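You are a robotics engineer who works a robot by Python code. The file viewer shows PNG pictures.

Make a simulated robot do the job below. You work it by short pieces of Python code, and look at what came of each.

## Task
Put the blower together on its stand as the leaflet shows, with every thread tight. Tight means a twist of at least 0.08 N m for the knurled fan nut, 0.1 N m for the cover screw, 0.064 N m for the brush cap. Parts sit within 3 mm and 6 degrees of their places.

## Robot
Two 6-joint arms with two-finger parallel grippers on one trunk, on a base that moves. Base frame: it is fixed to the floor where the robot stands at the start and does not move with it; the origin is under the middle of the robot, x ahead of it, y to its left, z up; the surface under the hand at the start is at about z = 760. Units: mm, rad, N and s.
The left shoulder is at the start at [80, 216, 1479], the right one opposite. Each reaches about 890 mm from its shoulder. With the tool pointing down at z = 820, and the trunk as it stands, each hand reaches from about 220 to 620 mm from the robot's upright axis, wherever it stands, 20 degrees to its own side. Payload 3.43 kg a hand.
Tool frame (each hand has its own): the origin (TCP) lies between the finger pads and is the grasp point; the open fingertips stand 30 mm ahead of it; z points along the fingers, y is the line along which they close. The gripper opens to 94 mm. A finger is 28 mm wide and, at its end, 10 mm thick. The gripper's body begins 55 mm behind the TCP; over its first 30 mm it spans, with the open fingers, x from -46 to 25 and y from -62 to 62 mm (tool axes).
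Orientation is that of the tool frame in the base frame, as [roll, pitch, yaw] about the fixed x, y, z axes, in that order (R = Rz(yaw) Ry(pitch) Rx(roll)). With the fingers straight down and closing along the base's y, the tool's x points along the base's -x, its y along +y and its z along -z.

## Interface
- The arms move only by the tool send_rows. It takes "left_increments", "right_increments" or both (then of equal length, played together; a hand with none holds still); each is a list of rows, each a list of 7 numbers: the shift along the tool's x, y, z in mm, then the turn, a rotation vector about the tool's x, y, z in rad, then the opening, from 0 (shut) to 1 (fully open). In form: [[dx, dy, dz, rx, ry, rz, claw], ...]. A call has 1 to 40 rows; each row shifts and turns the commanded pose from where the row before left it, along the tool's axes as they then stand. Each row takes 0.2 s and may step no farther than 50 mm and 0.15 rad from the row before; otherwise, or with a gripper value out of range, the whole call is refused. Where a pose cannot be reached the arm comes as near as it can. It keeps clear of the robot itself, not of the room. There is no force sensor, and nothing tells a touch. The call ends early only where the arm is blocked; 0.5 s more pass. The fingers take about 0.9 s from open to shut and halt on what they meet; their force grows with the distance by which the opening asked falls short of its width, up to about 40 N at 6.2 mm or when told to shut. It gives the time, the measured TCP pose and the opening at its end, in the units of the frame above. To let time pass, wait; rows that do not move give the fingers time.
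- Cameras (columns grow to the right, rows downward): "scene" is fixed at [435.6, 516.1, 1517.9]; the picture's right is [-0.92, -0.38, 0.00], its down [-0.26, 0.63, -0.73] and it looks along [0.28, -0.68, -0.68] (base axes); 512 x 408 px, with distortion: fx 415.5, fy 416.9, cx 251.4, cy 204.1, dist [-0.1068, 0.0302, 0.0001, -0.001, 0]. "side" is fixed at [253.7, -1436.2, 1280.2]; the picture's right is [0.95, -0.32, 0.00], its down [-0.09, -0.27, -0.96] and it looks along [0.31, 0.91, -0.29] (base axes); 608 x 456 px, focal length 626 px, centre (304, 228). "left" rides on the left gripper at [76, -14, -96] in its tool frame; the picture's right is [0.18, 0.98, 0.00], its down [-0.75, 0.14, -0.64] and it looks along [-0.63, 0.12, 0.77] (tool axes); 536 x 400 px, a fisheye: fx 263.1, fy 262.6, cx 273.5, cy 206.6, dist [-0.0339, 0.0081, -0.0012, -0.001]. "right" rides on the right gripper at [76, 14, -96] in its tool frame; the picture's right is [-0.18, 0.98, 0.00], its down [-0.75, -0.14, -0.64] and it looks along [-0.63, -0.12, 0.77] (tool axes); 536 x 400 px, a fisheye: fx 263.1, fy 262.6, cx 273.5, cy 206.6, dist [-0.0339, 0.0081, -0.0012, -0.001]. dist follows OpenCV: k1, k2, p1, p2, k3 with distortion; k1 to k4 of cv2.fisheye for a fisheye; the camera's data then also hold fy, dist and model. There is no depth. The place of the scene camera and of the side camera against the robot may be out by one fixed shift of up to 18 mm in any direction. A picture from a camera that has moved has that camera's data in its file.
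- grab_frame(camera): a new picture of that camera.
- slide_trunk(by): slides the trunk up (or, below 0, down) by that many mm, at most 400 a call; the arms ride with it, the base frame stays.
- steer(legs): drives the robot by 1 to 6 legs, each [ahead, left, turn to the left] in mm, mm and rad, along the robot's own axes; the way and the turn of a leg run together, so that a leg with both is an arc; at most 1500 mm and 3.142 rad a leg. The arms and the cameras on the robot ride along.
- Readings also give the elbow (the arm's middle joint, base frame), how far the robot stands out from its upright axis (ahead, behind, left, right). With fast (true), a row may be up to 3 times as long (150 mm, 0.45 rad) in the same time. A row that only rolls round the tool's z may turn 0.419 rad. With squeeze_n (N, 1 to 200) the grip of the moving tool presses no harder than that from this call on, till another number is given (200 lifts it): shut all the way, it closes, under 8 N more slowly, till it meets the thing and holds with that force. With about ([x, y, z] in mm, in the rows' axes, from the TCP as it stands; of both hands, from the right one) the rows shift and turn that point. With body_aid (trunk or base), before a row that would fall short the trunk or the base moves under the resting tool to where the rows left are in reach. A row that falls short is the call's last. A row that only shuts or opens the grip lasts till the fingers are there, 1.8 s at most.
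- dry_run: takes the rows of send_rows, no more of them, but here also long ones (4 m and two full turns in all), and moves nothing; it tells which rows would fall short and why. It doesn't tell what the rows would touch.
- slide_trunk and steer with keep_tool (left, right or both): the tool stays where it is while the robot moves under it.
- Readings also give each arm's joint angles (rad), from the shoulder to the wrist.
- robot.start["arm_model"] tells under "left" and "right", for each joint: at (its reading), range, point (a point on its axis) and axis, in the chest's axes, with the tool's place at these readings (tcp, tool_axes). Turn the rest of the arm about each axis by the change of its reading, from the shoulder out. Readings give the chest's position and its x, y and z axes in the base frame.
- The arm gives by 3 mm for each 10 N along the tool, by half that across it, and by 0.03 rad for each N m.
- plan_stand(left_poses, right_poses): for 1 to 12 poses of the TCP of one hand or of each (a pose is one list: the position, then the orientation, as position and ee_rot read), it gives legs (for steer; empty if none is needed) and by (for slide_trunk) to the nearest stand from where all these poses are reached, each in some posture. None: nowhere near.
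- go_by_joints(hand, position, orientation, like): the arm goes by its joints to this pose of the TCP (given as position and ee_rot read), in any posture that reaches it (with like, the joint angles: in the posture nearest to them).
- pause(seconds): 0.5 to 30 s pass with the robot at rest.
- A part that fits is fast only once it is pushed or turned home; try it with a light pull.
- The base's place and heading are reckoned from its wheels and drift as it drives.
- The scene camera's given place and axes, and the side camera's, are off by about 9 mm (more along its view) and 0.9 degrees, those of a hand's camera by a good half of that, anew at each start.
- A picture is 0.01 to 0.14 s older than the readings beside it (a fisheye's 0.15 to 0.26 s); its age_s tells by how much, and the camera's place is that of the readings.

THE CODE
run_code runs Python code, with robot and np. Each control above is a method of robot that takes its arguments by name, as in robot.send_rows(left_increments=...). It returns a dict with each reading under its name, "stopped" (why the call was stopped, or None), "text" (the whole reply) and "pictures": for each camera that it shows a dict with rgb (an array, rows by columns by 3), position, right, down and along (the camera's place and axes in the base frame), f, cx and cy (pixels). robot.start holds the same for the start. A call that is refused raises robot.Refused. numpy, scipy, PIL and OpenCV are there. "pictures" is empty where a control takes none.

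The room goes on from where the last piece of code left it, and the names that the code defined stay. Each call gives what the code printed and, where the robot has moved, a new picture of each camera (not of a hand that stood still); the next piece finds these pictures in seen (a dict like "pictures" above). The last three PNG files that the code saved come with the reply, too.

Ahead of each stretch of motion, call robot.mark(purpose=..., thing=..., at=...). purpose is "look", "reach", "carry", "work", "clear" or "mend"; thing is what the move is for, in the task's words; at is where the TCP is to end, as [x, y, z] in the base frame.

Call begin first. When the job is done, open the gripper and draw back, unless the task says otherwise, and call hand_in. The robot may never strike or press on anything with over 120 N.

Request:
begin()

```text
The code runs in /workdir/runs/start0.
time_s: 0.0
left_position: [637.7, -12.1, 1160.2]
left_ee_rot: [3.14, 0.0, -3.141]
left_grip_width: 94.1
left_joint angles: [-0.387, 0.853, 0.0, 1.141, 0.0, -1.995, 0.387]
left_elbow: [355.3, 101.8, 1267.0]
right_position: [375.8, -425.3, 999.3]
right_ee_rot: [-3.141, 0.001, -3.141]
right_grip_width: 93.9
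right_joint angles: [0.616, 0.045, 0.0, 1.915, 0.0, -1.962, -0.616]
right_elbow: [122.7, -245.4, 1117.8]
trunk travel left (down, up): [-810.0, 30.0]
robot x, y, heading: [0.6, 1.9, -0.004]
stands out: [689.0, 332.0, 307.0, 487.0]
chest position: [-0.1, 0.6, 1477.9]
chest axes: [[1.0, 0.0, -0.0002], [0.0, 1.0, 0.0001], [0.0002, -0.0001, 1.0]]
at 0 s; pictures: scene, right, left, side
```

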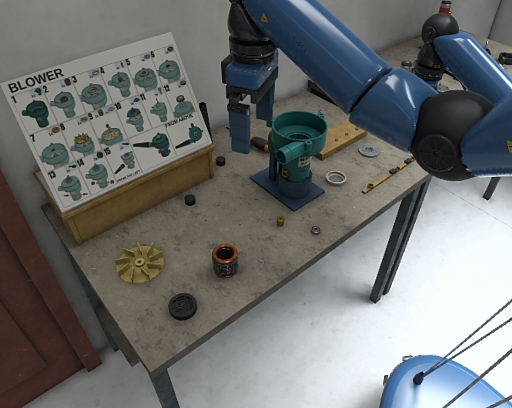

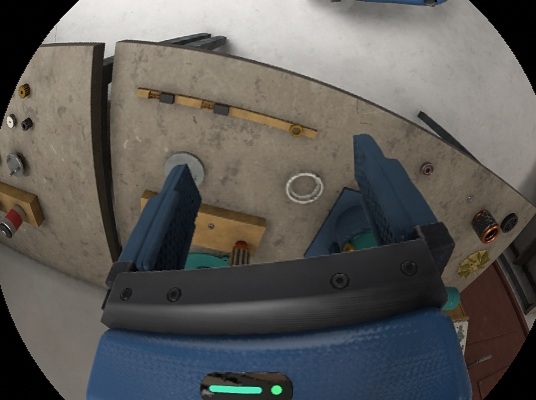

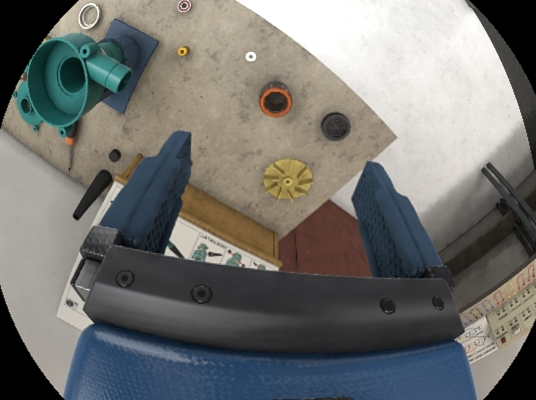

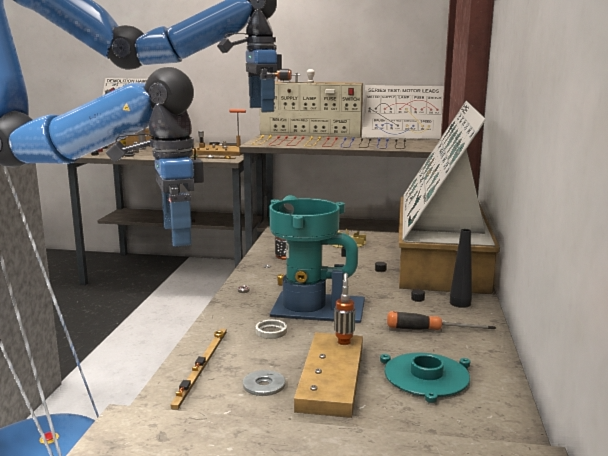

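```python
import cv2, numpy as np
from PIL import Image
print(robot.start.keys())
P=robot.start['pictures']
for k,v in P.items():
    print(k,{a:(b if a!='rgb' else b.shape) for a,b in v.items()})
print(robot.start['arm_model'])
def save(img,name,box=None,s=3):
    if box: img=img[box[1]:box[3],box[0]:box[2]]
    Image.fromarray(cv2.resize(img,None,fx=s,fy=s,interpolation=cv2.INTER_CUBIC)).save(name)
save(P['scene']['rgb'],'a.png',(0,20,230,220),6)
save(P['side']['rgb'],'b.png',(150,170,520,430),4)
save(P['scene']['rgb'],'c.png',(90,90,440,340),4)
```

```text
dict_keys(['stopped', 'text', 'time_s', 'left_position', 'left_ee_rot', 'left_grip_width', 'left_joint angles', 'left_elbow', 'right_position', 'right_ee_rot', 'right_grip_width', 'right_joint angles', 'right_elbow', 'trunk travel left (down, up)', 'robot x, y, heading', 'stands out', 'chest position', 'chest axes', 'pictures', 'arm_model'])
scene {'position': array([ 435.6,  516.1, 1517.9]), 'right': array([-0.9243, -0.3817,  0.    ]), 'down': array([-0.2588,  0.6268, -0.7349]), 'along': array([ 0.2805, -0.6793, -0.6781]), 'f': 415.5, 'cx': 251.4, 'cy': 204.1, 'fy': 416.9, 'dist': array([-1.068e-01,  3.020e-02,  1.000e-04, -1.000e-03,  0.000e+00]), 'model': 'radial', 'age_s': 0.023, 'rgb': (408, 512, 3)}
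right {'position': array([ 300.4, -410. , 1096.3]), 'right': array([ 1.833e-01,  9.830e-01, -5.000e-04]), 'down': array([ 0.7542, -0.1403,  0.6415]), 'along': array([ 0.6306, -0.118 , -0.7671]), 'f': 263.1, 'cx': 273.5, 'cy': 206.6, 'fy': 262.6, 'dist': array([-0.0339,  0.0081, -0.0012, -0.001 ]), 'model': 'fisheye', 'age_s': 0.233, 'rgb': (400, 536, 3)}
left {'position': array([ 560.8,  -26.2, 1256.4]), 'right': array([-0.1834,  0.983 , -0.0011]), 'down': array([0.7526, 0.1411, 0.6432]), 'along': array([ 0.6325,  0.1172, -0.7657]), 'f': 263.1, 'cx': 273.5, 'cy': 206.6, 'fy': 262.6, 'dist': array([-0.0339,  0.0081, -0.0012, -0.001 ]), 'model': 'fisheye', 'age_s': 0.168, 'rgb': (400, 536, 3)}
side {'position': array([  253.7, -1436.2,  1280.2]), 'right': array([ 0.9473, -0.3204,  0.    ]), 'down': array([-0.0914, -0.2703, -0.9584]), 'along': array([ 0.3071,  0.9079, -0.2853]), 'f': 626.4, 'cx': 304.0, 'cy': 228.0, 'age_s': 0.034, 'rgb': (456, 608, 3)}
{'left': {'at': [-0.38764, 0.85312, 0.0, 1.14127, -0.00035, -1.99421, 0.38781], 'range': [[-1.8675, 1.8675], [-1.15192, 2.16421], [0.0, 0.0], [0.03491, 2.56563], [-2.86234, 2.86234], [-2.00713, 2.00713], [-3.00197, 3.00197]], 'point': [[79.6, 215.8, 102.1], [79.6, 215.8, 0.2], [155.5, 184.8, -71.3], [355.0, 103.3, -210.2], [454.8, 62.6, -202.1], [637.1, -11.8, -113.3], [637.1, -11.8, -183.3]], 'axis': [[-0.0002, 0.0001, 1.0], [-0.378, -0.9258, 0.0], [0.0, 0.0, 0.0], [-0.378, -0.9258, 0.0], [-0.8439, 0.3446, -0.4113], [-0.3779, -0.9259, -0.0003], [-0.0005, -0.0002, 1.0]], 'slides': [False, False, False, False, False, False, False], 'tcp': [637.2, -11.8, -318.3], 'tool_axes': [[-1.0, -0.0003, -0.0005], [-0.0003, 1.0, 0.0002], [0.0005, 0.0002, -1.0]]}, 'right': {'at': [0.61575, 0.04608, 0.0, 1.91515, -0.00017, -1.96123, -0.61575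], 'range': [[-1.8675, 1.8675], [-1.15192, 2.16421], [0.0, 0.0], [0.03491, 2.56563], [-2.86234, 2.86234], [-2.00713, 2.00713], [-3.00197, 3.00197]], 'point': [[79.6, -215.5, 102.1], [79.6, -215.5, 0.2], [83.8, -218.4, -108.4], [123.6, -246.5, -360.1], [211.8, -309.0, -355.6], [374.7, -424.3, -273.4], [374.8, -424.3, -343.4]], 'axis': [[0.0002, -0.0001, -1.0], [-0.5776, -0.8163, -0.0001], [0.0, 0.0, 0.0], [-0.5776, -0.8163, -0.0001], [0.7548, -0.5341, 0.3809], [-0.5776, -0.8163, 0.0], [0.0002, -0.0002, -1.0]], 'slides': [False, False, False, False, False, False, False], 'tcp': [374.8, -424.3, -478.4], 'tool_axes': [[-1.0, 0.0, -0.0002], [0.0, 1.0, -0.0002], [0.0002, -0.0002, -1.0]]}}
at 0 s; pictures: a.png, b.png, c.png
```

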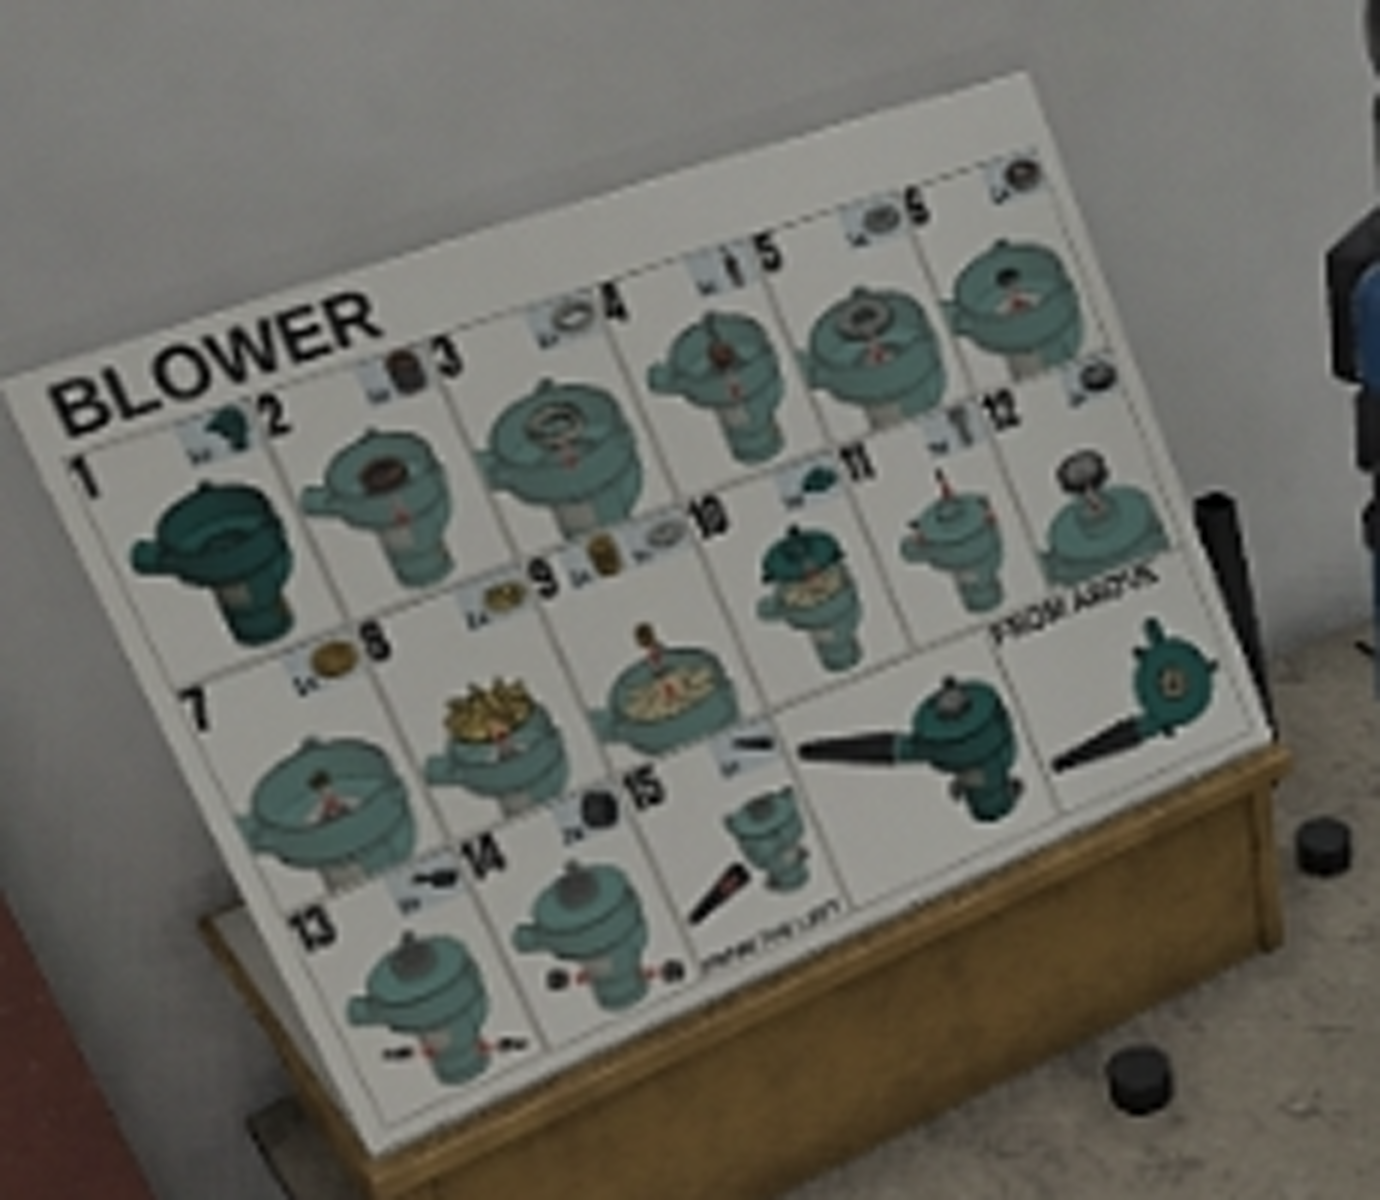

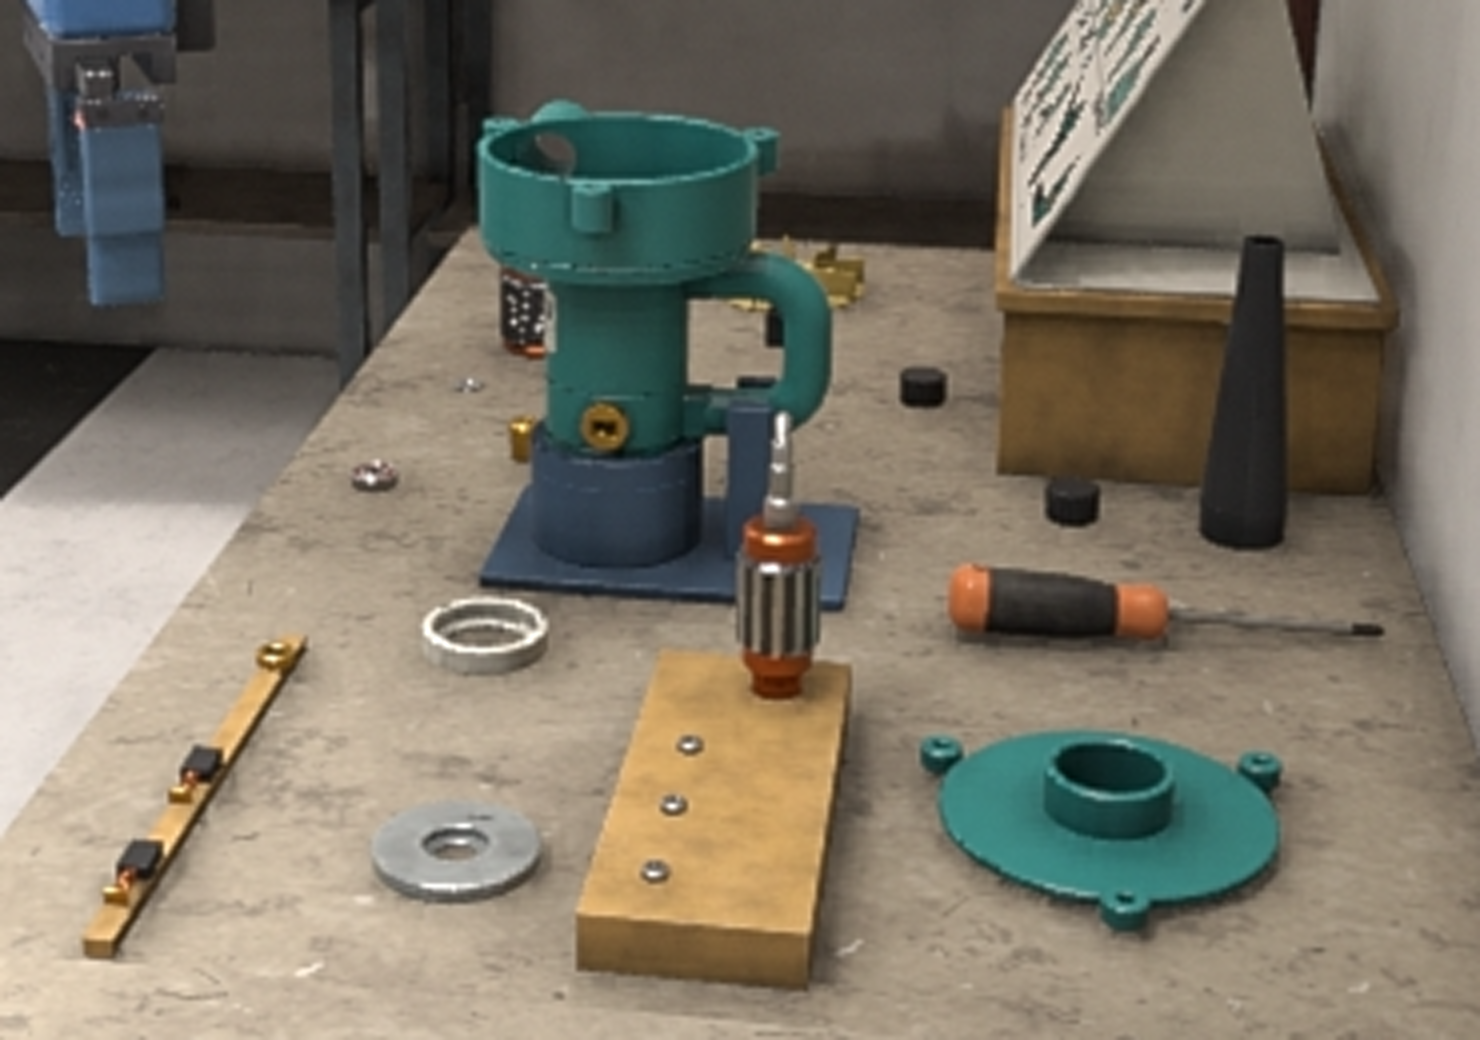

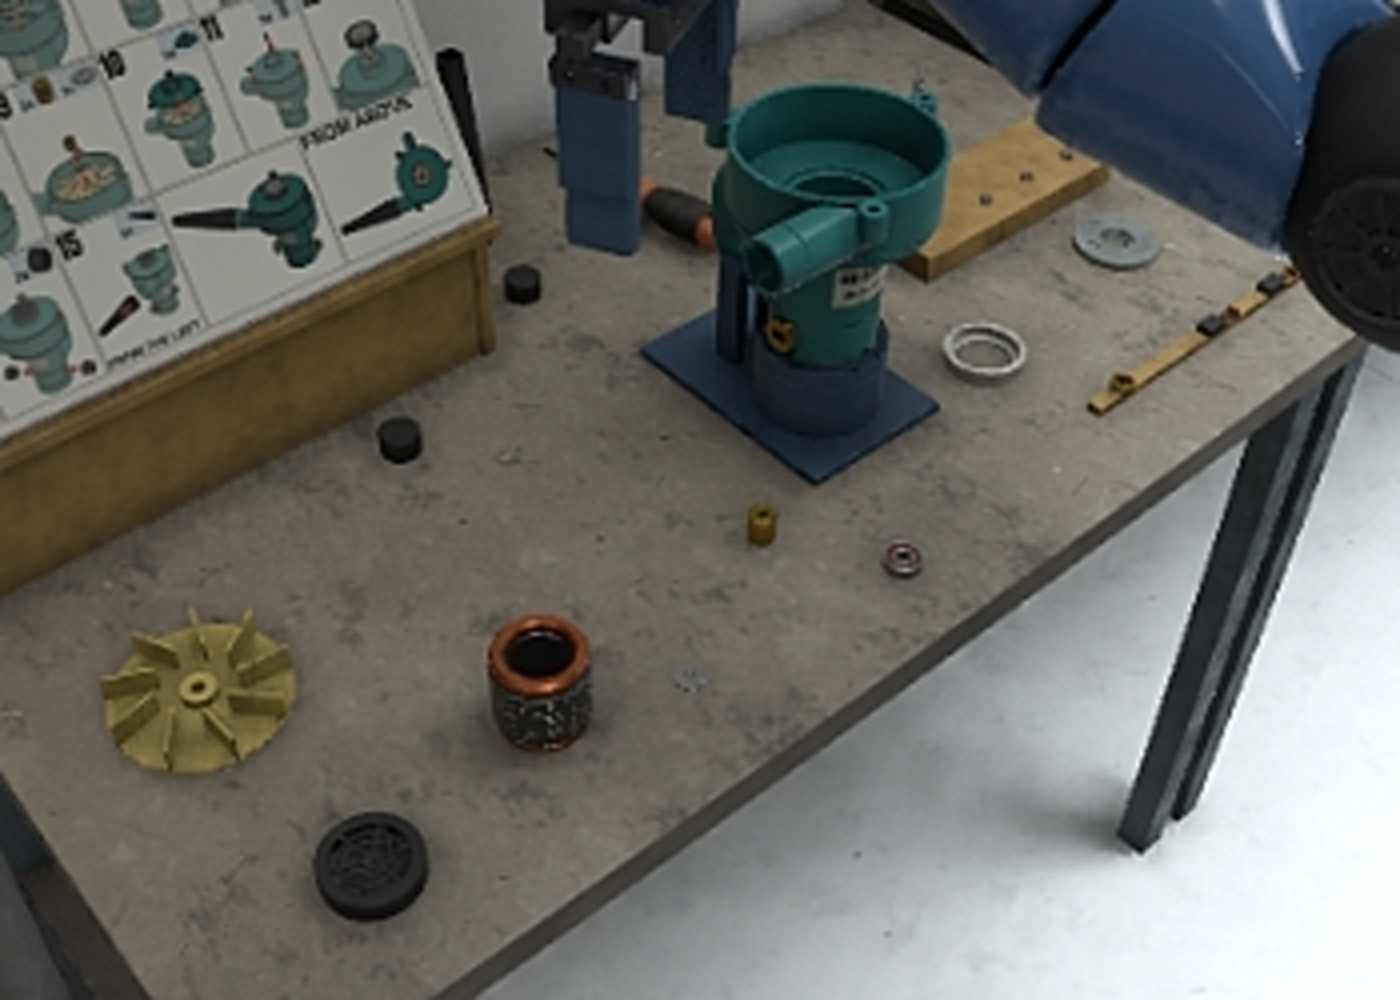

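```python
import time
def grab(cam,n=1):
    acc=None
    for i in range(n):
        r=robot.grab_frame(camera=cam)
        p=r['pictures'][cam]
        acc=p['rgb'].astype(np.float32) if acc is None else acc+p['rgb']
    p=dict(p); p['rgb']=np.clip(acc/n+0.5,0,255).astype(np.uint8); p['f32']=acc/n
    return p
t=time.time()
S0={c:grab(c,8) for c in ['scene','side','left','right']}
print(time.time()-t)
r=robot.grab_frame(camera='scene'); print(r['text'])
src=np.float32([[0,82.5],[170.5,31.5],[212,142.5],[62.5,212]])
dst=np.float32([[0,0],[1500,0],[1500,1100],[0,1100]])
H=cv2.getPerspectiveTransform(src,dst)
im=cv2.warpPerspective(S0['scene']['f32'],H,(1500,1100),flags=cv2.INTER_LANCZOS4)
im=np.clip(im*1.55,0,255).astype(np.uint8)
Image.fromarray(im).save('a.png')
save(S0['left']['rgb'],'b.png',(0,0,400,280),4)
save(S0['right']['rgb'],'c.png',(90,50,536,300),3.5)
```

```text
20.739755153656006
taken
at 0 s; pictures: a.png, b.png, c.png
```

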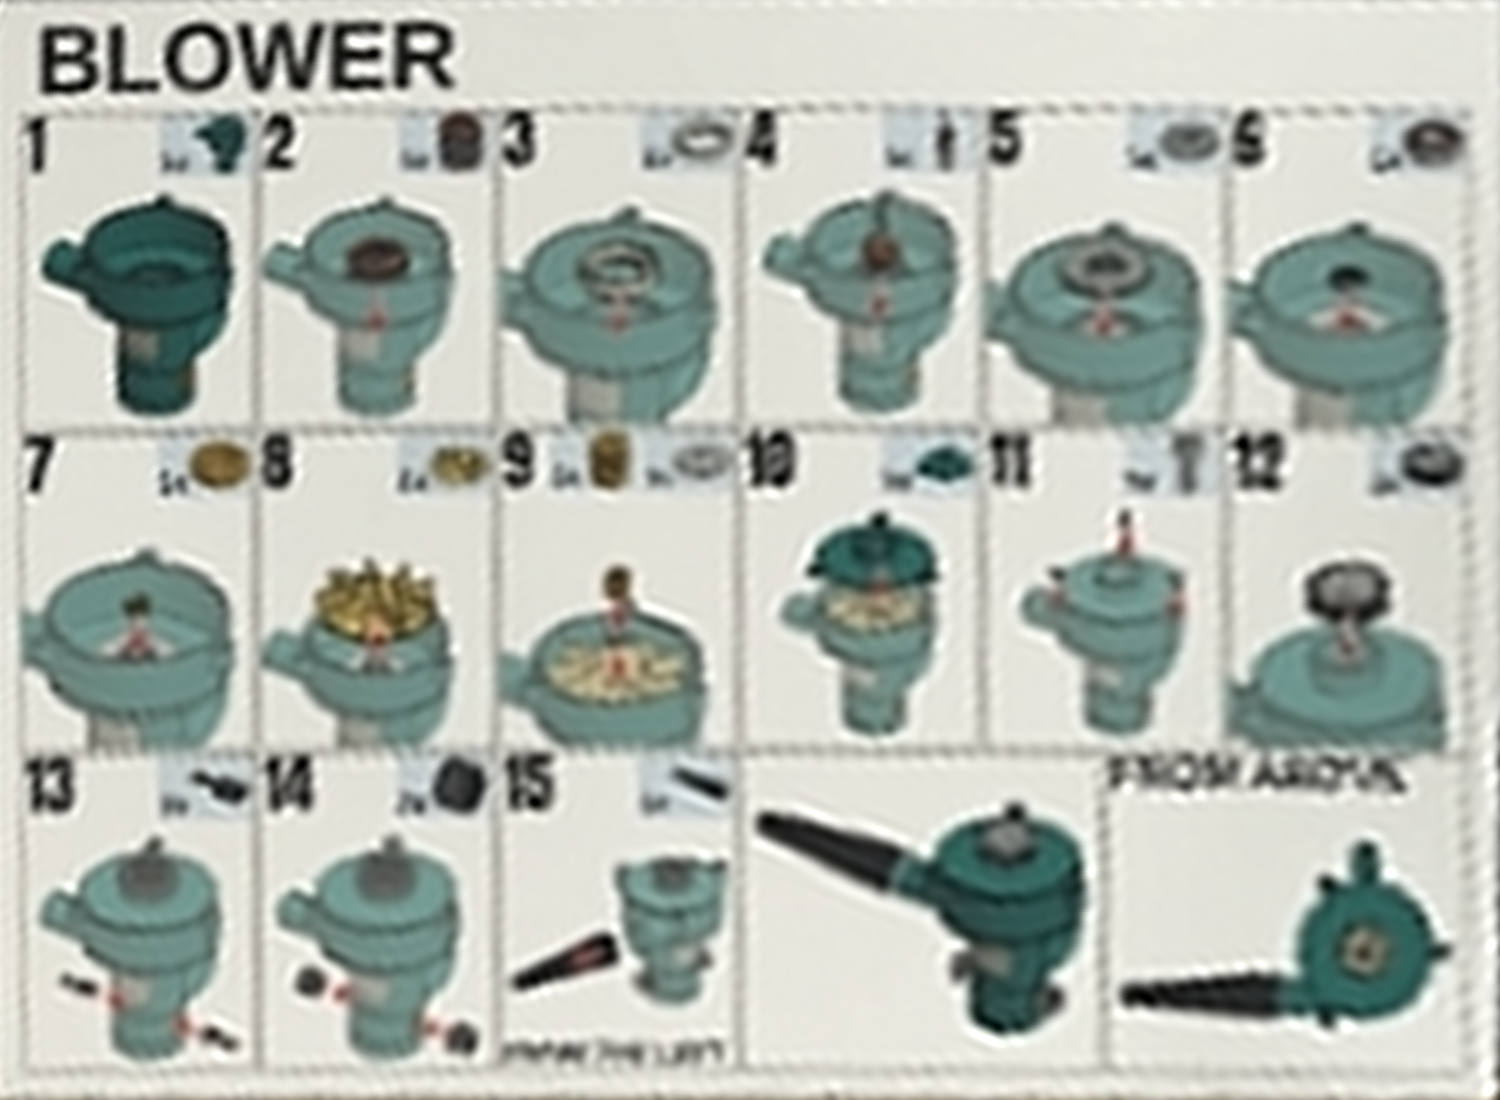

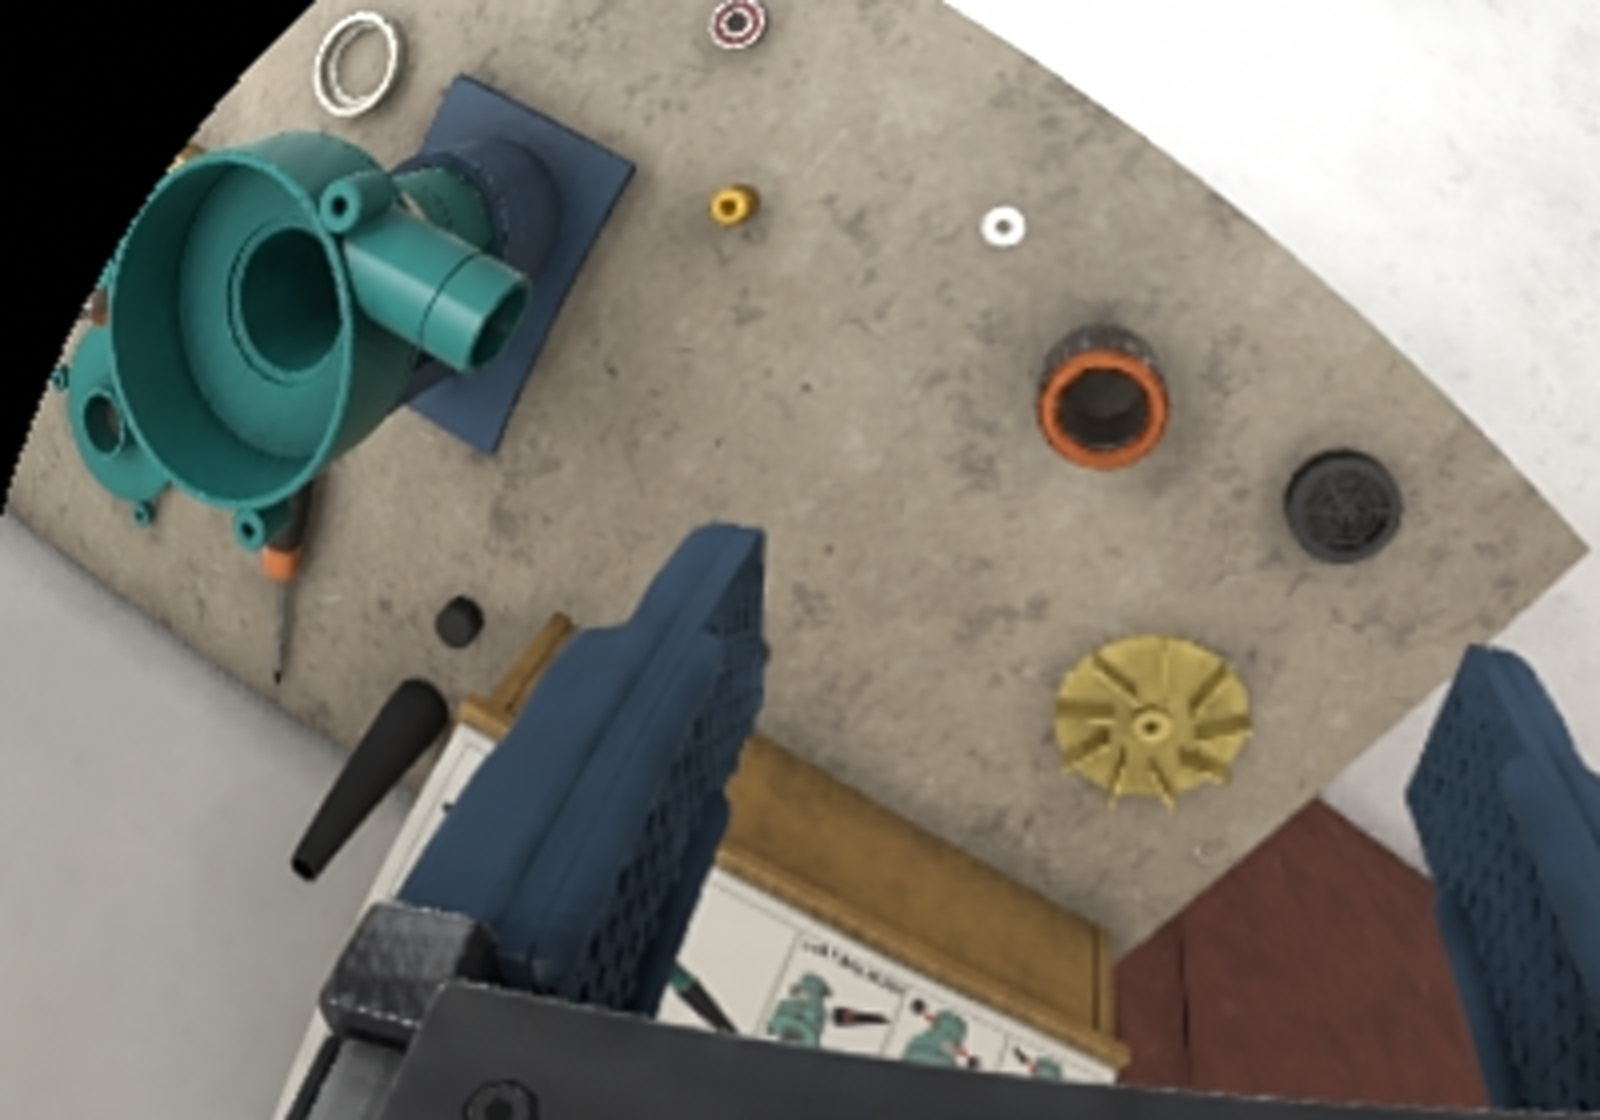

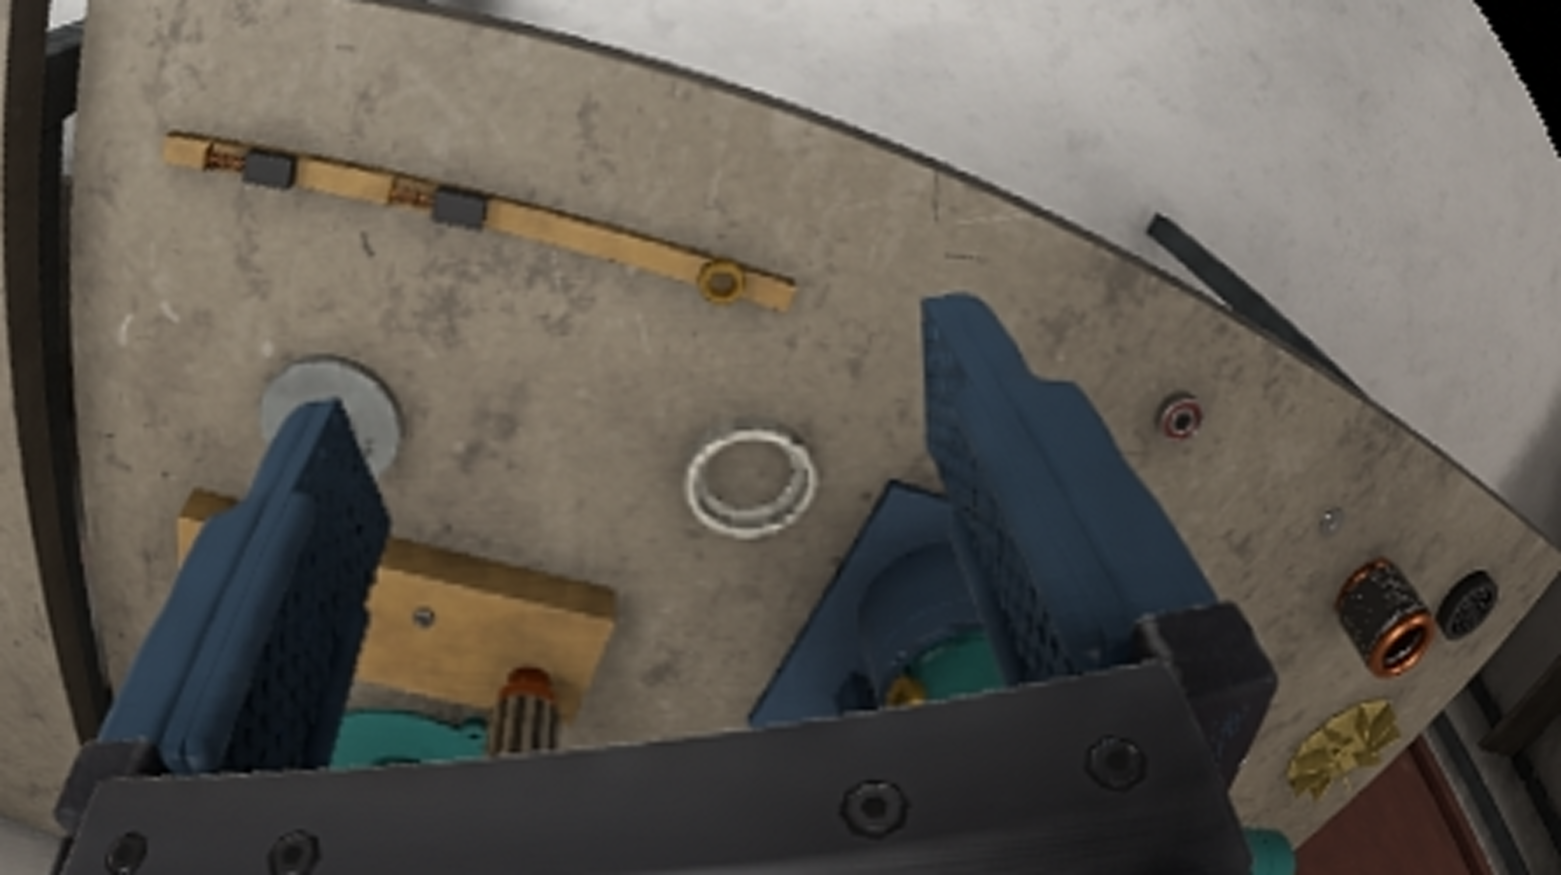

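```python
lib = r'''
import cv2, numpy as np, time
from PIL import Image
from scipy.spatial.transform import Rotation as Rot
from scipy.optimize import least_squares
np.set_printoptions(precision=2,suppress=True,linewidth=160)
def camR(p): 
    R=np.array([p['right'],p['down'],p['along']]).T
    U,_,Vt=np.linalg.svd(R); return U@Vt
def proj_c(p,Xc):
    Xc=np.atleast_2d(Xc); m=p.get('model'); fx=p['f']; fy=p.get('fy',fx)
    if m=='fisheye':
        r=np.hypot(Xc[:,0],Xc[:,1])+1e-12; th=np.arctan2(r,Xc[:,2]); k=p['dist']
        td=th*(1+k[0]*th**2+k[1]*th**4+k[2]*th**6+k[3]*th**8)
        x=td*Xc[:,0]/r; y=td*Xc[:,1]/r
    else:
        x=Xc[:,0]/Xc[:,2]; y=Xc[:,1]/Xc[:,2]
        if m=='radial':
            k1,k2,p1,p2,k3=p['dist']; r2=x*x+y*y; s=1+k1*r2+k2*r2**2+k3*r2**3
            x,y=x*s+2*p1*x*y+p2*(r2+2*x*x), y*s+p1*(r2+2*y*y)+2*p2*x*y
    return np.stack([fx*x+p['cx'],fy*y+p['cy']],1)
def proj(p,X):
    X=np.asarray(X,float); o=proj_c(p,(np.atleast_2d(X)-p['position'])@camR(p))
    return o[0] if X.ndim==1 else o
def ray_c(p,uv):
    uv=np.atleast_2d(np.asarray(uv,float)); m=p.get('model'); fx=p['f']; fy=p.get('fy',fx)
    x=(uv[:,0]-p['cx'])/fx; y=(uv[:,1]-p['cy'])/fy
    if m=='fisheye':
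        td=np.hypot(x,y)+1e-12; th=td.copy(); k=p['dist']
        for i in range(12): th=td/(1+k[0]*th**2+k[1]*th**4+k[2]*th**6+k[3]*th**8)
        return np.stack([np.sin(th)*x/td,np.sin(th)*y/td,np.cos(th)],1)
    if m=='radial':
        k1,k2,p1,p2,k3=p['dist']; x0,y0=x.copy(),y.copy()
        for i in range(20):
            r2=x*x+y*y; s=1+k1*r2+k2*r2**2+k3*r2**3
            x,y=(x0-2*p1*x*y-p2*(r2+2*x*x))/s,(y0-p1*(r2+2*y*y)-2*p2*x*y)/s
    d=np.stack([x,y,np.ones_like(x)],1); return d/np.linalg.norm(d,axis=1)[:,None]
def ray(p,uv):
    d=ray_c(p,uv)@camR(p).T
    return d[0] if np.asarray(uv).ndim==1 else d
def onz(p,uv,z):
    d=ray(p,uv); t=(z-p['position'][2])/d[...,2]; return p['position']+d*np.asarray(t)[...,None]
def tri(obs):
    A=np.zeros((3,3)); b=np.zeros(3)
    for p,uv in obs:
        d=ray(p,uv); M=np.eye(3)-np.outer(d,d); A+=M; b+=M@p['position']
    X=np.linalg.solve(A,b)
    return X,[np.round(proj(p,X)-np.array(uv),1) for p,uv in obs]
def zoom(p,box,s,name=None,gain=1.0,grid=10,pts=None,curves=None):
    img=p['f32'] if 'f32' in p else p['rgb'].astype(np.float32)
    x0,y0,x1,y1=[int(v) for v in box]
    W=int((x1-x0)*s); Hh=int((y1-y0)*s)
    M=np.float32([[1/s,0,x0],[0,1/s,y0]])
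    im=cv2.warpAffine(img,M,(W,Hh),flags=cv2.INTER_CUBIC|cv2.WARP_INVERSE_MAP)
    im=np.clip(im*gain,0,255).astype(np.uint8)
    if grid:
        for x in range(-(-x0//grid)*grid,x1,grid):
            X=int((x-x0)*s); cv2.line(im,(X,0),(X,8),(255,255,0),1); cv2.putText(im,str(x),(X+2,20),0,0.4,(255,255,0),1)
            for y in range(-(-y0//grid)*grid,y1,grid): cv2.circle(im,(X,int((y-y0)*s)),1,(255,255,0),-1)
        for y in range(-(-y0//grid)*grid,y1,grid):
            Y=int((y-y0)*s); cv2.line(im,(0,Y),(8,Y),(255,255,0),1); cv2.putText(im,str(y),(10,Y+4),0,0.4,(255,255,0),1)
    if pts is not None:
        for u,v in np.atleast_2d(pts): cv2.drawMarker(im,(int(round((u-x0)*s)),int(round((v-y0)*s))),(255,0,255),cv2.MARKER_CROSS,9,1)
    if curves is not None:
        cols=[(255,0,0),(0,255,0),(0,128,255),(255,0,255),(255,255,0),(0,255,255)]
        for i,c in enumerate(curves):
            for u,v in c: cv2.circle(im,(int(round((u-x0)*s)),int(round((v-y0)*s))),1,cols[i%6],-1)
    if name: Image.fromarray(im).save(name)
    return im
def ortho(p,c,half,s=4,z=None,ax=None,name=None,gain=1.0,grid=10,curves=None):
    # view of plane through c; default: horizontal, picture up=+x, left=+y
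    c=np.array(c,float)
    if ax is None: ax=(np.array([0,-1.,0]),np.array([-1.,0,0]))
    hw,hh=(half,half) if np.isscalar(half) else half
    u=np.arange(-hw*s,hw*s)/s; v=np.arange(-hh*s,hh*s)/s
    U,V=np.meshgrid(u,v); X=c+U[...,None]*ax[0]+V[...,None]*ax[1]
    uv=proj(p,X.reshape(-1,3)).reshape(len(v),len(u),2).astype(np.float32)
    img=p['f32'] if 'f32' in p else p['rgb'].astype(np.float32)
    im=np.clip(cv2.remap(img,uv[...,0],uv[...,1],cv2.INTER_CUBIC)*gain,0,255).astype(np.uint8)
    if grid:
        for a in range(-int(hw//grid)*grid,int(hw)+1,grid):
            for b in range(-int(hh//grid)*grid,int(hh)+1,grid):
                cv2.circle(im,(int((a+hw)*s),int((b+hh)*s)),1,(255,255,0),-1)
        cv2.drawMarker(im,(int(hw*s),int(hh*s)),(255,0,255),cv2.MARKER_CROSS,11,1)
    if curves is not None:
        cols=[(255,0,0),(0,255,0),(0,128,255),(255,0,255),(255,255,0),(0,255,255)]
        for i,cv in enumerate(curves):
            d=np.asarray(cv)-p['position']; n=np.cross(ax[0],ax[1]); t=((c-p['position'])@n)/(d@n)
            Y=p['position']+d*t[:,None]-c
            for y in Y: cv2.circle(im,(int(round((y@ax[0]+hw)*s)),int(round((y@ax[1]+hh)*s))),1,cols[i%6],-1)
    if name: Image.fromarray(im).save(name)
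    return im
def circ(c,r,n=(0,0,1),N=60):
    n=np.array(n,float); n/=np.linalg.norm(n); a=np.cross(n,[1,0,0] if abs(n[0])<0.9 else [0,1,0]); a/=np.linalg.norm(a); b=np.cross(n,a)
    t=np.linspace(0,2*np.pi,N,endpoint=False); return np.array(c,float)+r*(np.cos(t)[:,None]*a+np.sin(t)[:,None]*b)
def tile(ims,name,cols=None):
    cols=cols or len(ims); h=max(i.shape[0] for i in ims); w=max(i.shape[1] for i in ims); rows=-(-len(ims)//cols)
    o=np.zeros((rows*(h+4),cols*(w+4),3),np.uint8)
    for k,i in enumerate(ims): o[(k//cols)*(h+4):(k//cols)*(h+4)+i.shape[0],(k%cols)*(w+4):(k%cols)*(w+4)+i.shape[1]]=i
    Image.fromarray(o).save(name)
'''
open('lib.py','w').write(lib); exec(lib)
L,Rr,SC,SD=S0['left'],S0['right'],S0['scene'],S0['side']
f=lambda u,v,x0,y0,s:((u+0.5)/s-0.5+x0,(v+0.5)/s-0.5+y0)
l=lambda u,v:f(u,v,0,0,4); rr=lambda u,v:f(u,v,90,50,3.5); sc=lambda u,v:f(u,v,90,90,4); sd=lambda u,v:f(u,v,150,170,4)
pts={
'bearing':[(L,l(737,22)),(Rr,rr(1181,418)),(SC,sc(902,555)),(SD,sd(374,471))],
'washer':[(L,l(1003,227)),(Rr,rr(1329,520)),(SC,sc(690,679)),(SD,sd(468,385))],
'ring':[(L,l(355,65)),(Rr,rr(751,484)),(SC,sc(985,347)),(SD,sd(485,622))],
'stator':[(L,l(1103,408)),(Rr,rr(1402,644)),(SC,sc(539,652))],
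'nut':[(L,l(729,206)),(SC,sc(762,511)),(SD,sd(524,421))],
'standcorner':[(L,l(462,76)),(Rr,rr(893,483)),(SC,sc(939,405)),(SD,sd(482,577))],
'fan':[(L,l(1151,726)),(SC,sc(198,686))],
'grille':[(L,l(1343,510)),(SC,sc(371,858)),(Rr,rr(1472,607))],
'spacer':[(Rr,rr(721,283)),(SC,sc(1122,380)),(SD,sd(275,652))],
'boss1':[(L,l(339,206)),(SC,sc(873,208)),(SD,sd(497,124))],
'boss2':[(L,l(250,529)),(SC,sc(718,123)),(SD,sd(762,133))],
'boss3':[(SC,sc(926,98)),(SD,sd(593,188))],
'cap1':[(L,l(457,625)),(SC,sc(522,277)),(SD,sd(1072,489))],
'cap2':[(SC,sc(400,431)),(SD,sd(923,375))],
'screw1':[(Rr,rr(423,617)),(SC,sc(986,199)),(SD,sd(690,744))],
'screw2':[(SC,sc(1026,176)),(SD,sd(674,803))],
'screw3':[(SC,sc(1066,155)),(SD,sd(655,871))],
'plate':[(SC,sc(1116,237)),(SD,sd(456,842))],
'nozzletip':[(L,l(303,868)),(SC,sc(450,53)),(SD,sd(1264,240))],
'holderL':[(SC,sc(778,336))],
}
for k,o in pts.items():
    if len(o)>1: print(k,*tri(o))
```

```text
bearing [ 541.76 -196.26  772.48] [array([-3. ,  3.3]), array([0.6, 3.9]), array([6.8, 5.8]), array([ 3.5, -1.7])]
washer [632.04 -61.6  764.2 ] [array([-3. ,  2.5]), array([1.1, 2.6]), array([6.1, 5.9]), array([ 3.4, -1.2])]
ring [ 543.48 -408.36  777.79] [array([-1.6,  2.9]), array([-0.2,  4.7]), array([5.6, 5.1]), array([ 3.7, -1.9])]
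stator [701.58  -3.66 818.95] [array([-3.7,  4.7]), array([0.6, 4. ]), array([5.2, 6.4])]
nut [ 632.15 -183.32  789.51] [array([-2.7,  4. ]), array([5.8, 5.4]), array([ 4.1, -3.2])]
standcorner [ 559.51 -343.3   770.17] [array([-2.4,  3. ]), array([0.1, 4.4]), array([5.5, 5.4]), array([ 3.1, -1.7])]
fan [886.49  62.75 787.5 ] [array([-1. ,  5.5]), array([4.3, 3.4])]
grille [739.19 125.51 778.75] [array([-3. ,  3.3]), array([5.4, 6.6]), array([0.4, 3.8])]
spacer [ 447.66 -410.98  779.65] [array([-2.2,  6.2]), array([5.5, 4.3]), array([ 5.6, -2.4])]
boss1 [ 599.71 -252.95  978.97] [array([-1.6,  5.4]), array([6.3, 5.4]), array([ 4.7, -3.7])]
boss2 [ 717.04 -312.33  976.75] [array([0.6, 5. ]), array([5.2, 3.7]), array([ 3.4, -2.6])]
boss3 [ 609.24 -385.52  979.27] [array([4. , 3.7]), array([ 6.2, -3.9])]
cap1 [ 879.95 -353.31  781.29] [array([-0.8,  3.7]), array([4.3, 4.6]), array([ 3.4, -2.9])]
cap2 [ 884.4  -170.23  784.56] [array([3.6, 3.9]), array([ 4.6, -3.6])]
screw1 [ 587.06 -572.75  789.68] [array([-0.3,  5.6]), array([4.3, 4.3]), array([ 5.8, -1.7])]
screw2 [ 567.65 -618.17  794.13] [array([3.8, 2.7]), array([ 8.5, -4. ])]
screw3 [ 544.27 -662.77  793.68] [array([3.8, 2.5]), array([ 9.1, -4. ])]
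plate [ 486.99 -592.66  776.38] [array([4.2, 2.3]), array([ 8.9, -3. ])]
nozzletip [ 953.38 -401.38  925.3 ] [array([0.3, 3.2]), array([4. , 4.4]), array([ 3.6, -3.4])]
at 0 s; pictures: none, as the robot has not moved
```

```python
def adj(p,x):
    q=dict(p); R=camR(p)@Rot.from_rotvec(x[3:6]).as_matrix()
    q['position']=p['position']+x[:3]; q['right'],q['down'],q['along']=R.T; return q
cams=[L,Rr,SC,SD]; ci={id(c):i for i,c in enumerate(cams)}
names=[k for k in pts if len(pts[k])>1]
X0=np.array([tri(pts[k])[0] for k in names])
def res(x):
    cs=[adj(c,x[6*i:6*i+6]) for i,c in enumerate(cams)]; X=x[24:].reshape(-1,3); r=[]
    for k,Xk in zip(names,X):
        for c,uv in pts[k]: r+=list((proj(cs[ci[id(c)]],Xk)-uv)/0.5)
    for i in range(4):
        r+=list(x[6*i:6*i+3]/(3 if i<2 else 12)); r+=list(x[6*i+3:6*i+6]/(0.005 if i<2 else 0.01))
    return np.array(r)
s=least_squares(res,np.r_[np.zeros(24),X0.ravel()],loss='soft_l1',x_scale='jac')
print(s.cost); print(s.x[:24].reshape(4,6)*[1,1,1,57,57,57])
cs=[adj(c,s.x[6*i:6*i+6]) for i,c in enumerate(cams)]
W0={}
for k,Xk in zip(names,s.x[24:].reshape(-1,3)):
    W0[k]=Xk; print(k,Xk,[np.round(proj(cs[ci[id(c)]],Xk)-uv,1) for c,uv in pts[k]])
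L1,R1,SC1,SD1=cs
ims=[ortho(c,[700,-280,762],(600,420),s=0.8,grid=100) for c in cs]
tile(ims,'a.png',2)
```

```text
13.384720970359664
[[  2.12  -0.95  -2.69  -0.08  -0.    -0.01]
 [ -1.18   0.37   3.23  -0.08   0.16  -0.04]
 [-19.16   9.24  -2.72  -0.37   0.13   0.01]
 [ -0.01   1.27  -0.49   0.02   0.19   0.24]]
bearing [ 538.36 -192.54  768.8 ] [array([0. , 0.3]), array([-0. ,  0.1]), array([0.3, 0.1]), array([-0.1, -0. ])]
washer [629.14 -57.98 760.82] [array([-0. , -0.1]), array([ 0.2, -0.4]), array([-0.5, -0.5]), array([0. , 0.1])]
ring [ 539.89 -405.69  774.04] [array([ 0.1, -0.2]), array([-0.1,  0.2]), array([-0.2, -0.1]), array([-0.1,  0.1])]
stator [695.2   -0.27 815.88] [array([-0.3,  0.2]), array([ 0.3, -0.1]), array([0.1, 0.2])]
nut [ 627.66 -181.36  782.77] [array([-0.1,  0. ]), array([0.2, 0.4]), array([ 0.2, -0.2])]
standcorner [ 556.18 -340.26  766.33] [array([-0.3, -0. ]), array([0. , 0.1]), array([-0.6,  0.2]), array([-0.5,  0.1])]
fan [885.    63.87 769.7 ] [array([-0. ,  0.1]), array([0., 0.])]
grille [733.81 129.4  774.52] [array([ 0.2, -0.1]), array([0.1, 0. ]), array([-0.3,  0.3])]
spacer [ 441.69 -405.63  775.12] [array([-0.1, -0.2]), array([-0. ,  0.1]), array([ 0.3, -0.2])]
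boss1 [ 595.55 -253.81  972.83] [array([ 0. , -0.2]), array([0.1, 0.1]), array([ 0.8, -0.2])]
boss2 [ 712.83 -314.41  971.69] [array([0.3, 0.2]), array([ 0.2, -1.7]), array([-0.2,  0.3])]
boss3 [ 600.65 -385.24  972.58] [array([-0.3, -0.3]), array([-0.2,  0.1])]
cap1 [ 875.87 -353.31  774.46] [array([-0. ,  0.3]), array([0.1, 0.1]), array([-0.1,  0.1])]
cap2 [ 878.07 -168.81  775.33] [array([-0., -0.]), array([-0.,  0.])]
screw1 [ 580.35 -569.6   786.4 ] [array([0.1, 0. ]), array([-0.1, -0.2]), array([-0.1,  0.1])]
screw2 [ 557.76 -612.54  786.52] [array([0., 0.]), array([ 0., -0.])]
screw3 [ 534.11 -656.53  785.94] [array([0.1, 0.1]), array([ 0.1, -0. ])]
plate [ 477.01 -583.77  769.04] [array([0.1, 0. ]), array([ 0., -0.])]
nozzletip [ 949.41 -402.97  918.68] [array([ 0.1, -0.3]), array([0.1, 0.1]), array([ 0.2, -0.3])]
at 0 s; pictures: a.png
```

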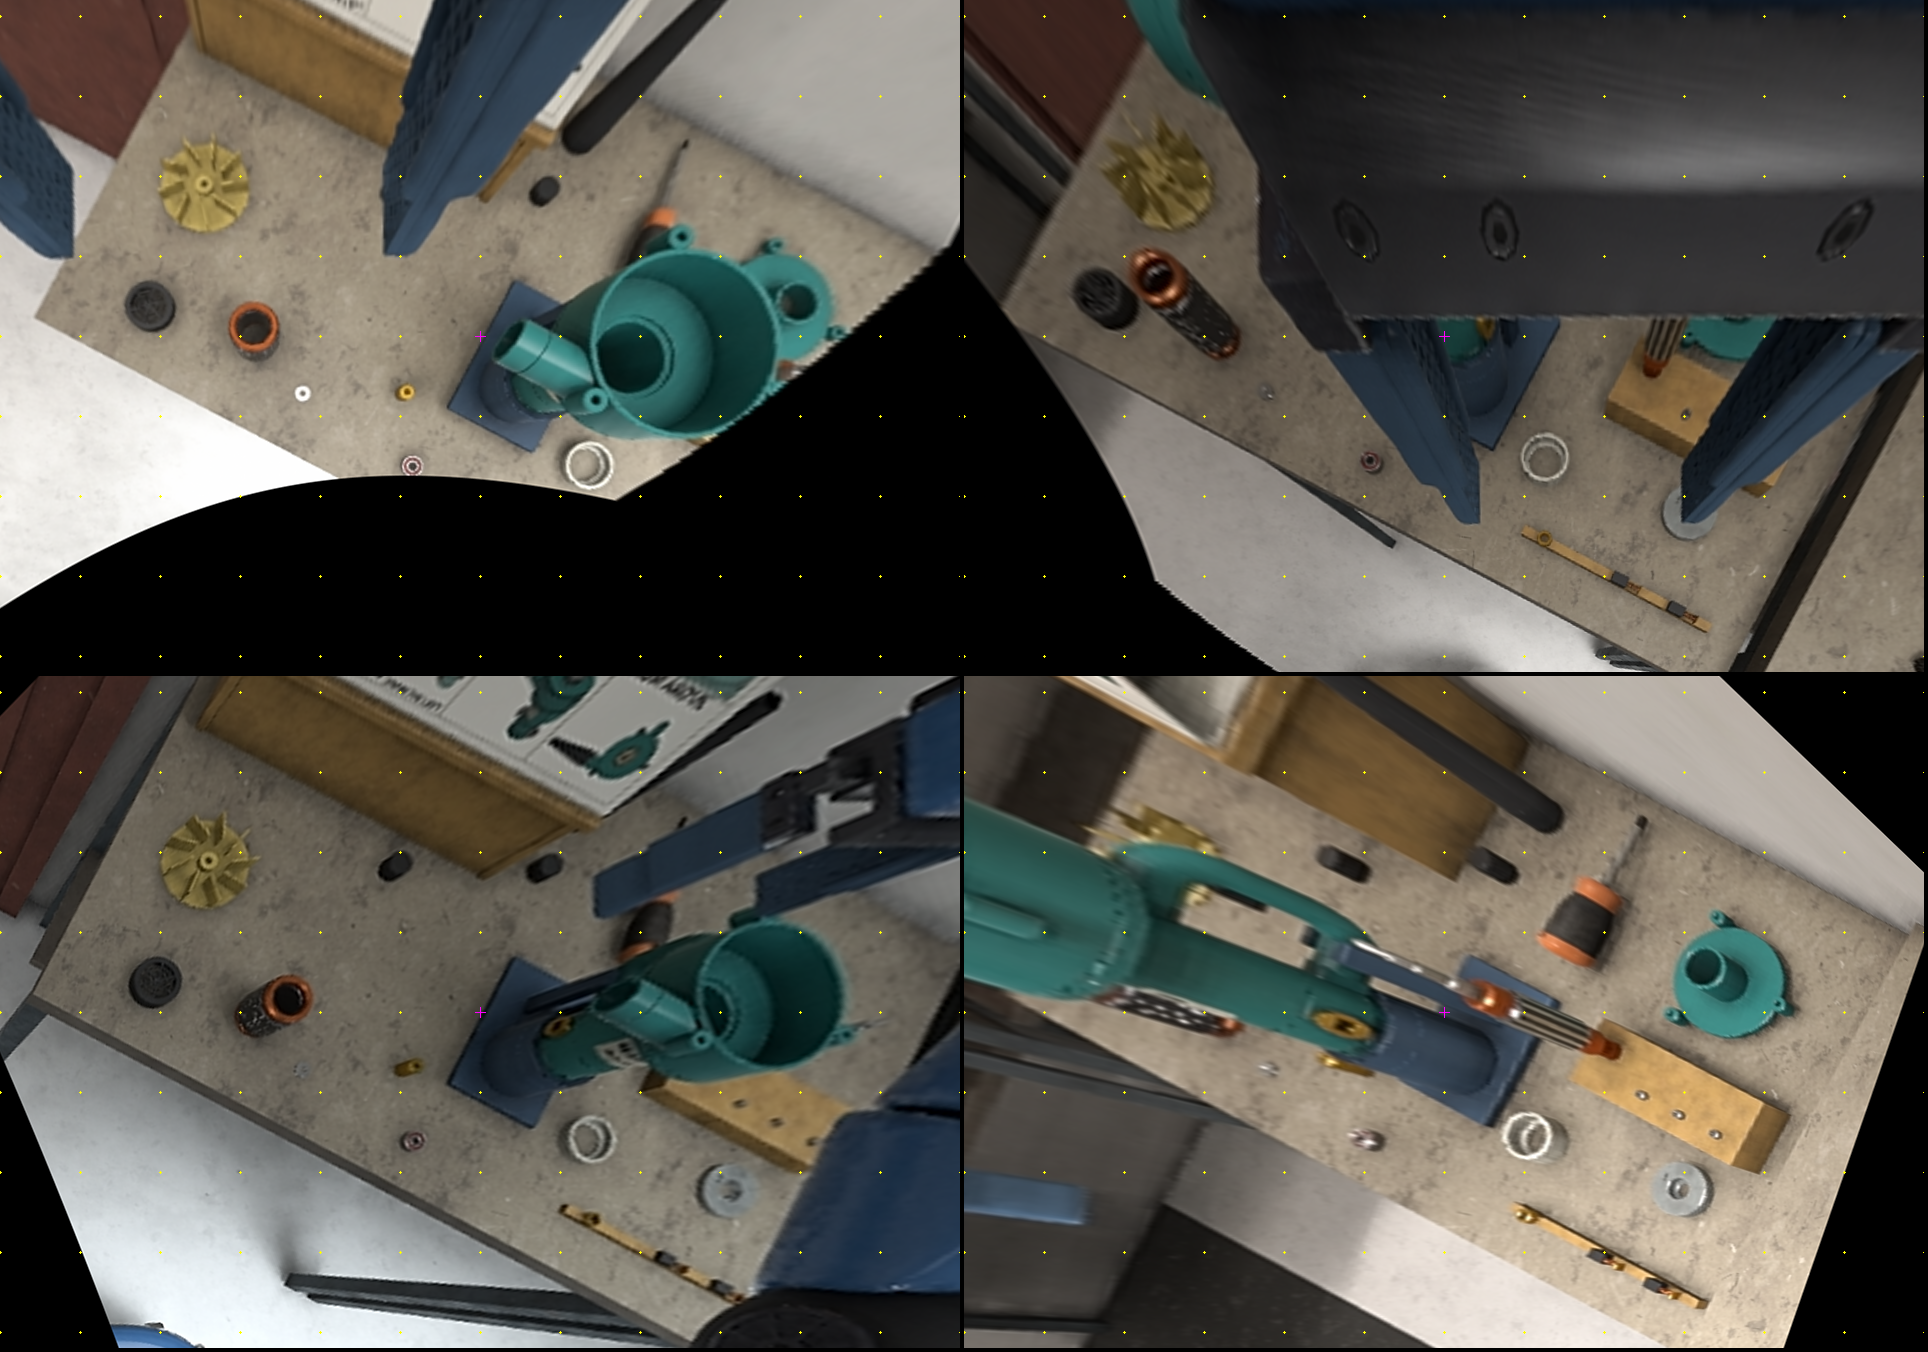

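```python
a=zoom(SD,(0,0,300,456),2.5,grid=50); b=zoom(SC,(330,230,512,408),4,grid=20); c=zoom(Rr,(280,0,536,140),3,grid=20)
tile([a,np.vstack([b,c[:,:728]])],'a.png')
print(tri([(SC1,(418,378)),(SD1,(48,437))]))
HC=np.mean([W0['boss1'],W0['boss2'],W0['boss3']],0); print(HC)
th=np.radians(-27.6); U=np.array([np.cos(th),np.sin(th),0]); V=np.array([-np.sin(th),np.cos(th),0]); Z=np.array([0,0,1.])
toB=lambda X:np.array([(X-HC)@U,(X-HC)@V,X[2]])
for k in W0: print(k,toB(W0[k]))
for uv in [(150,374),(430,176),(40,207)]: print(toB(onz(SC1,uv,760)))
print(toB(np.zeros(3)))
```

```text
(array([136.93, -94.12, 419.87]), [array([13.8,  3.4]), array([17.2, -0.1])])
[ 636.34 -317.82  972.37]
bearing [-144.88   65.63  768.8 ]
washer [-126.77  226.94  760.82]
ring [ -44.77 -122.56  774.04]
stator [-94.96 308.68 815.88]
nut [-70.91 116.91 782.77]
standcorner [-60.64 -57.03 766.33]
fan [ 43.53 453.46 769.7 ]
grille [-120.82  441.49  774.52]
spacer [-131.82 -168.    775.12]
boss1 [-65.81  37.83 972.83]
boss2 [ 66.2   38.46 971.69]
boss3 [ -0.39 -76.29 972.58]
cap1 [228.71  79.52 774.46]
cap2 [145.19 244.04 775.33]
screw1 [  67.03 -249.07  786.4 ]
screw2 [  66.9  -297.59  786.52]
screw3 [  66.33 -347.53  785.94]
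plate [ -17.99 -309.51  769.04]
nozzletip [316.89  69.59 918.68]
[-202.6   571.18  760.  ]
[-212.86 -355.25  760.  ]
[391.19 570.36 760.  ]
[-711.17  -13.16    0.  ]
at 0 s; pictures: a.png
```

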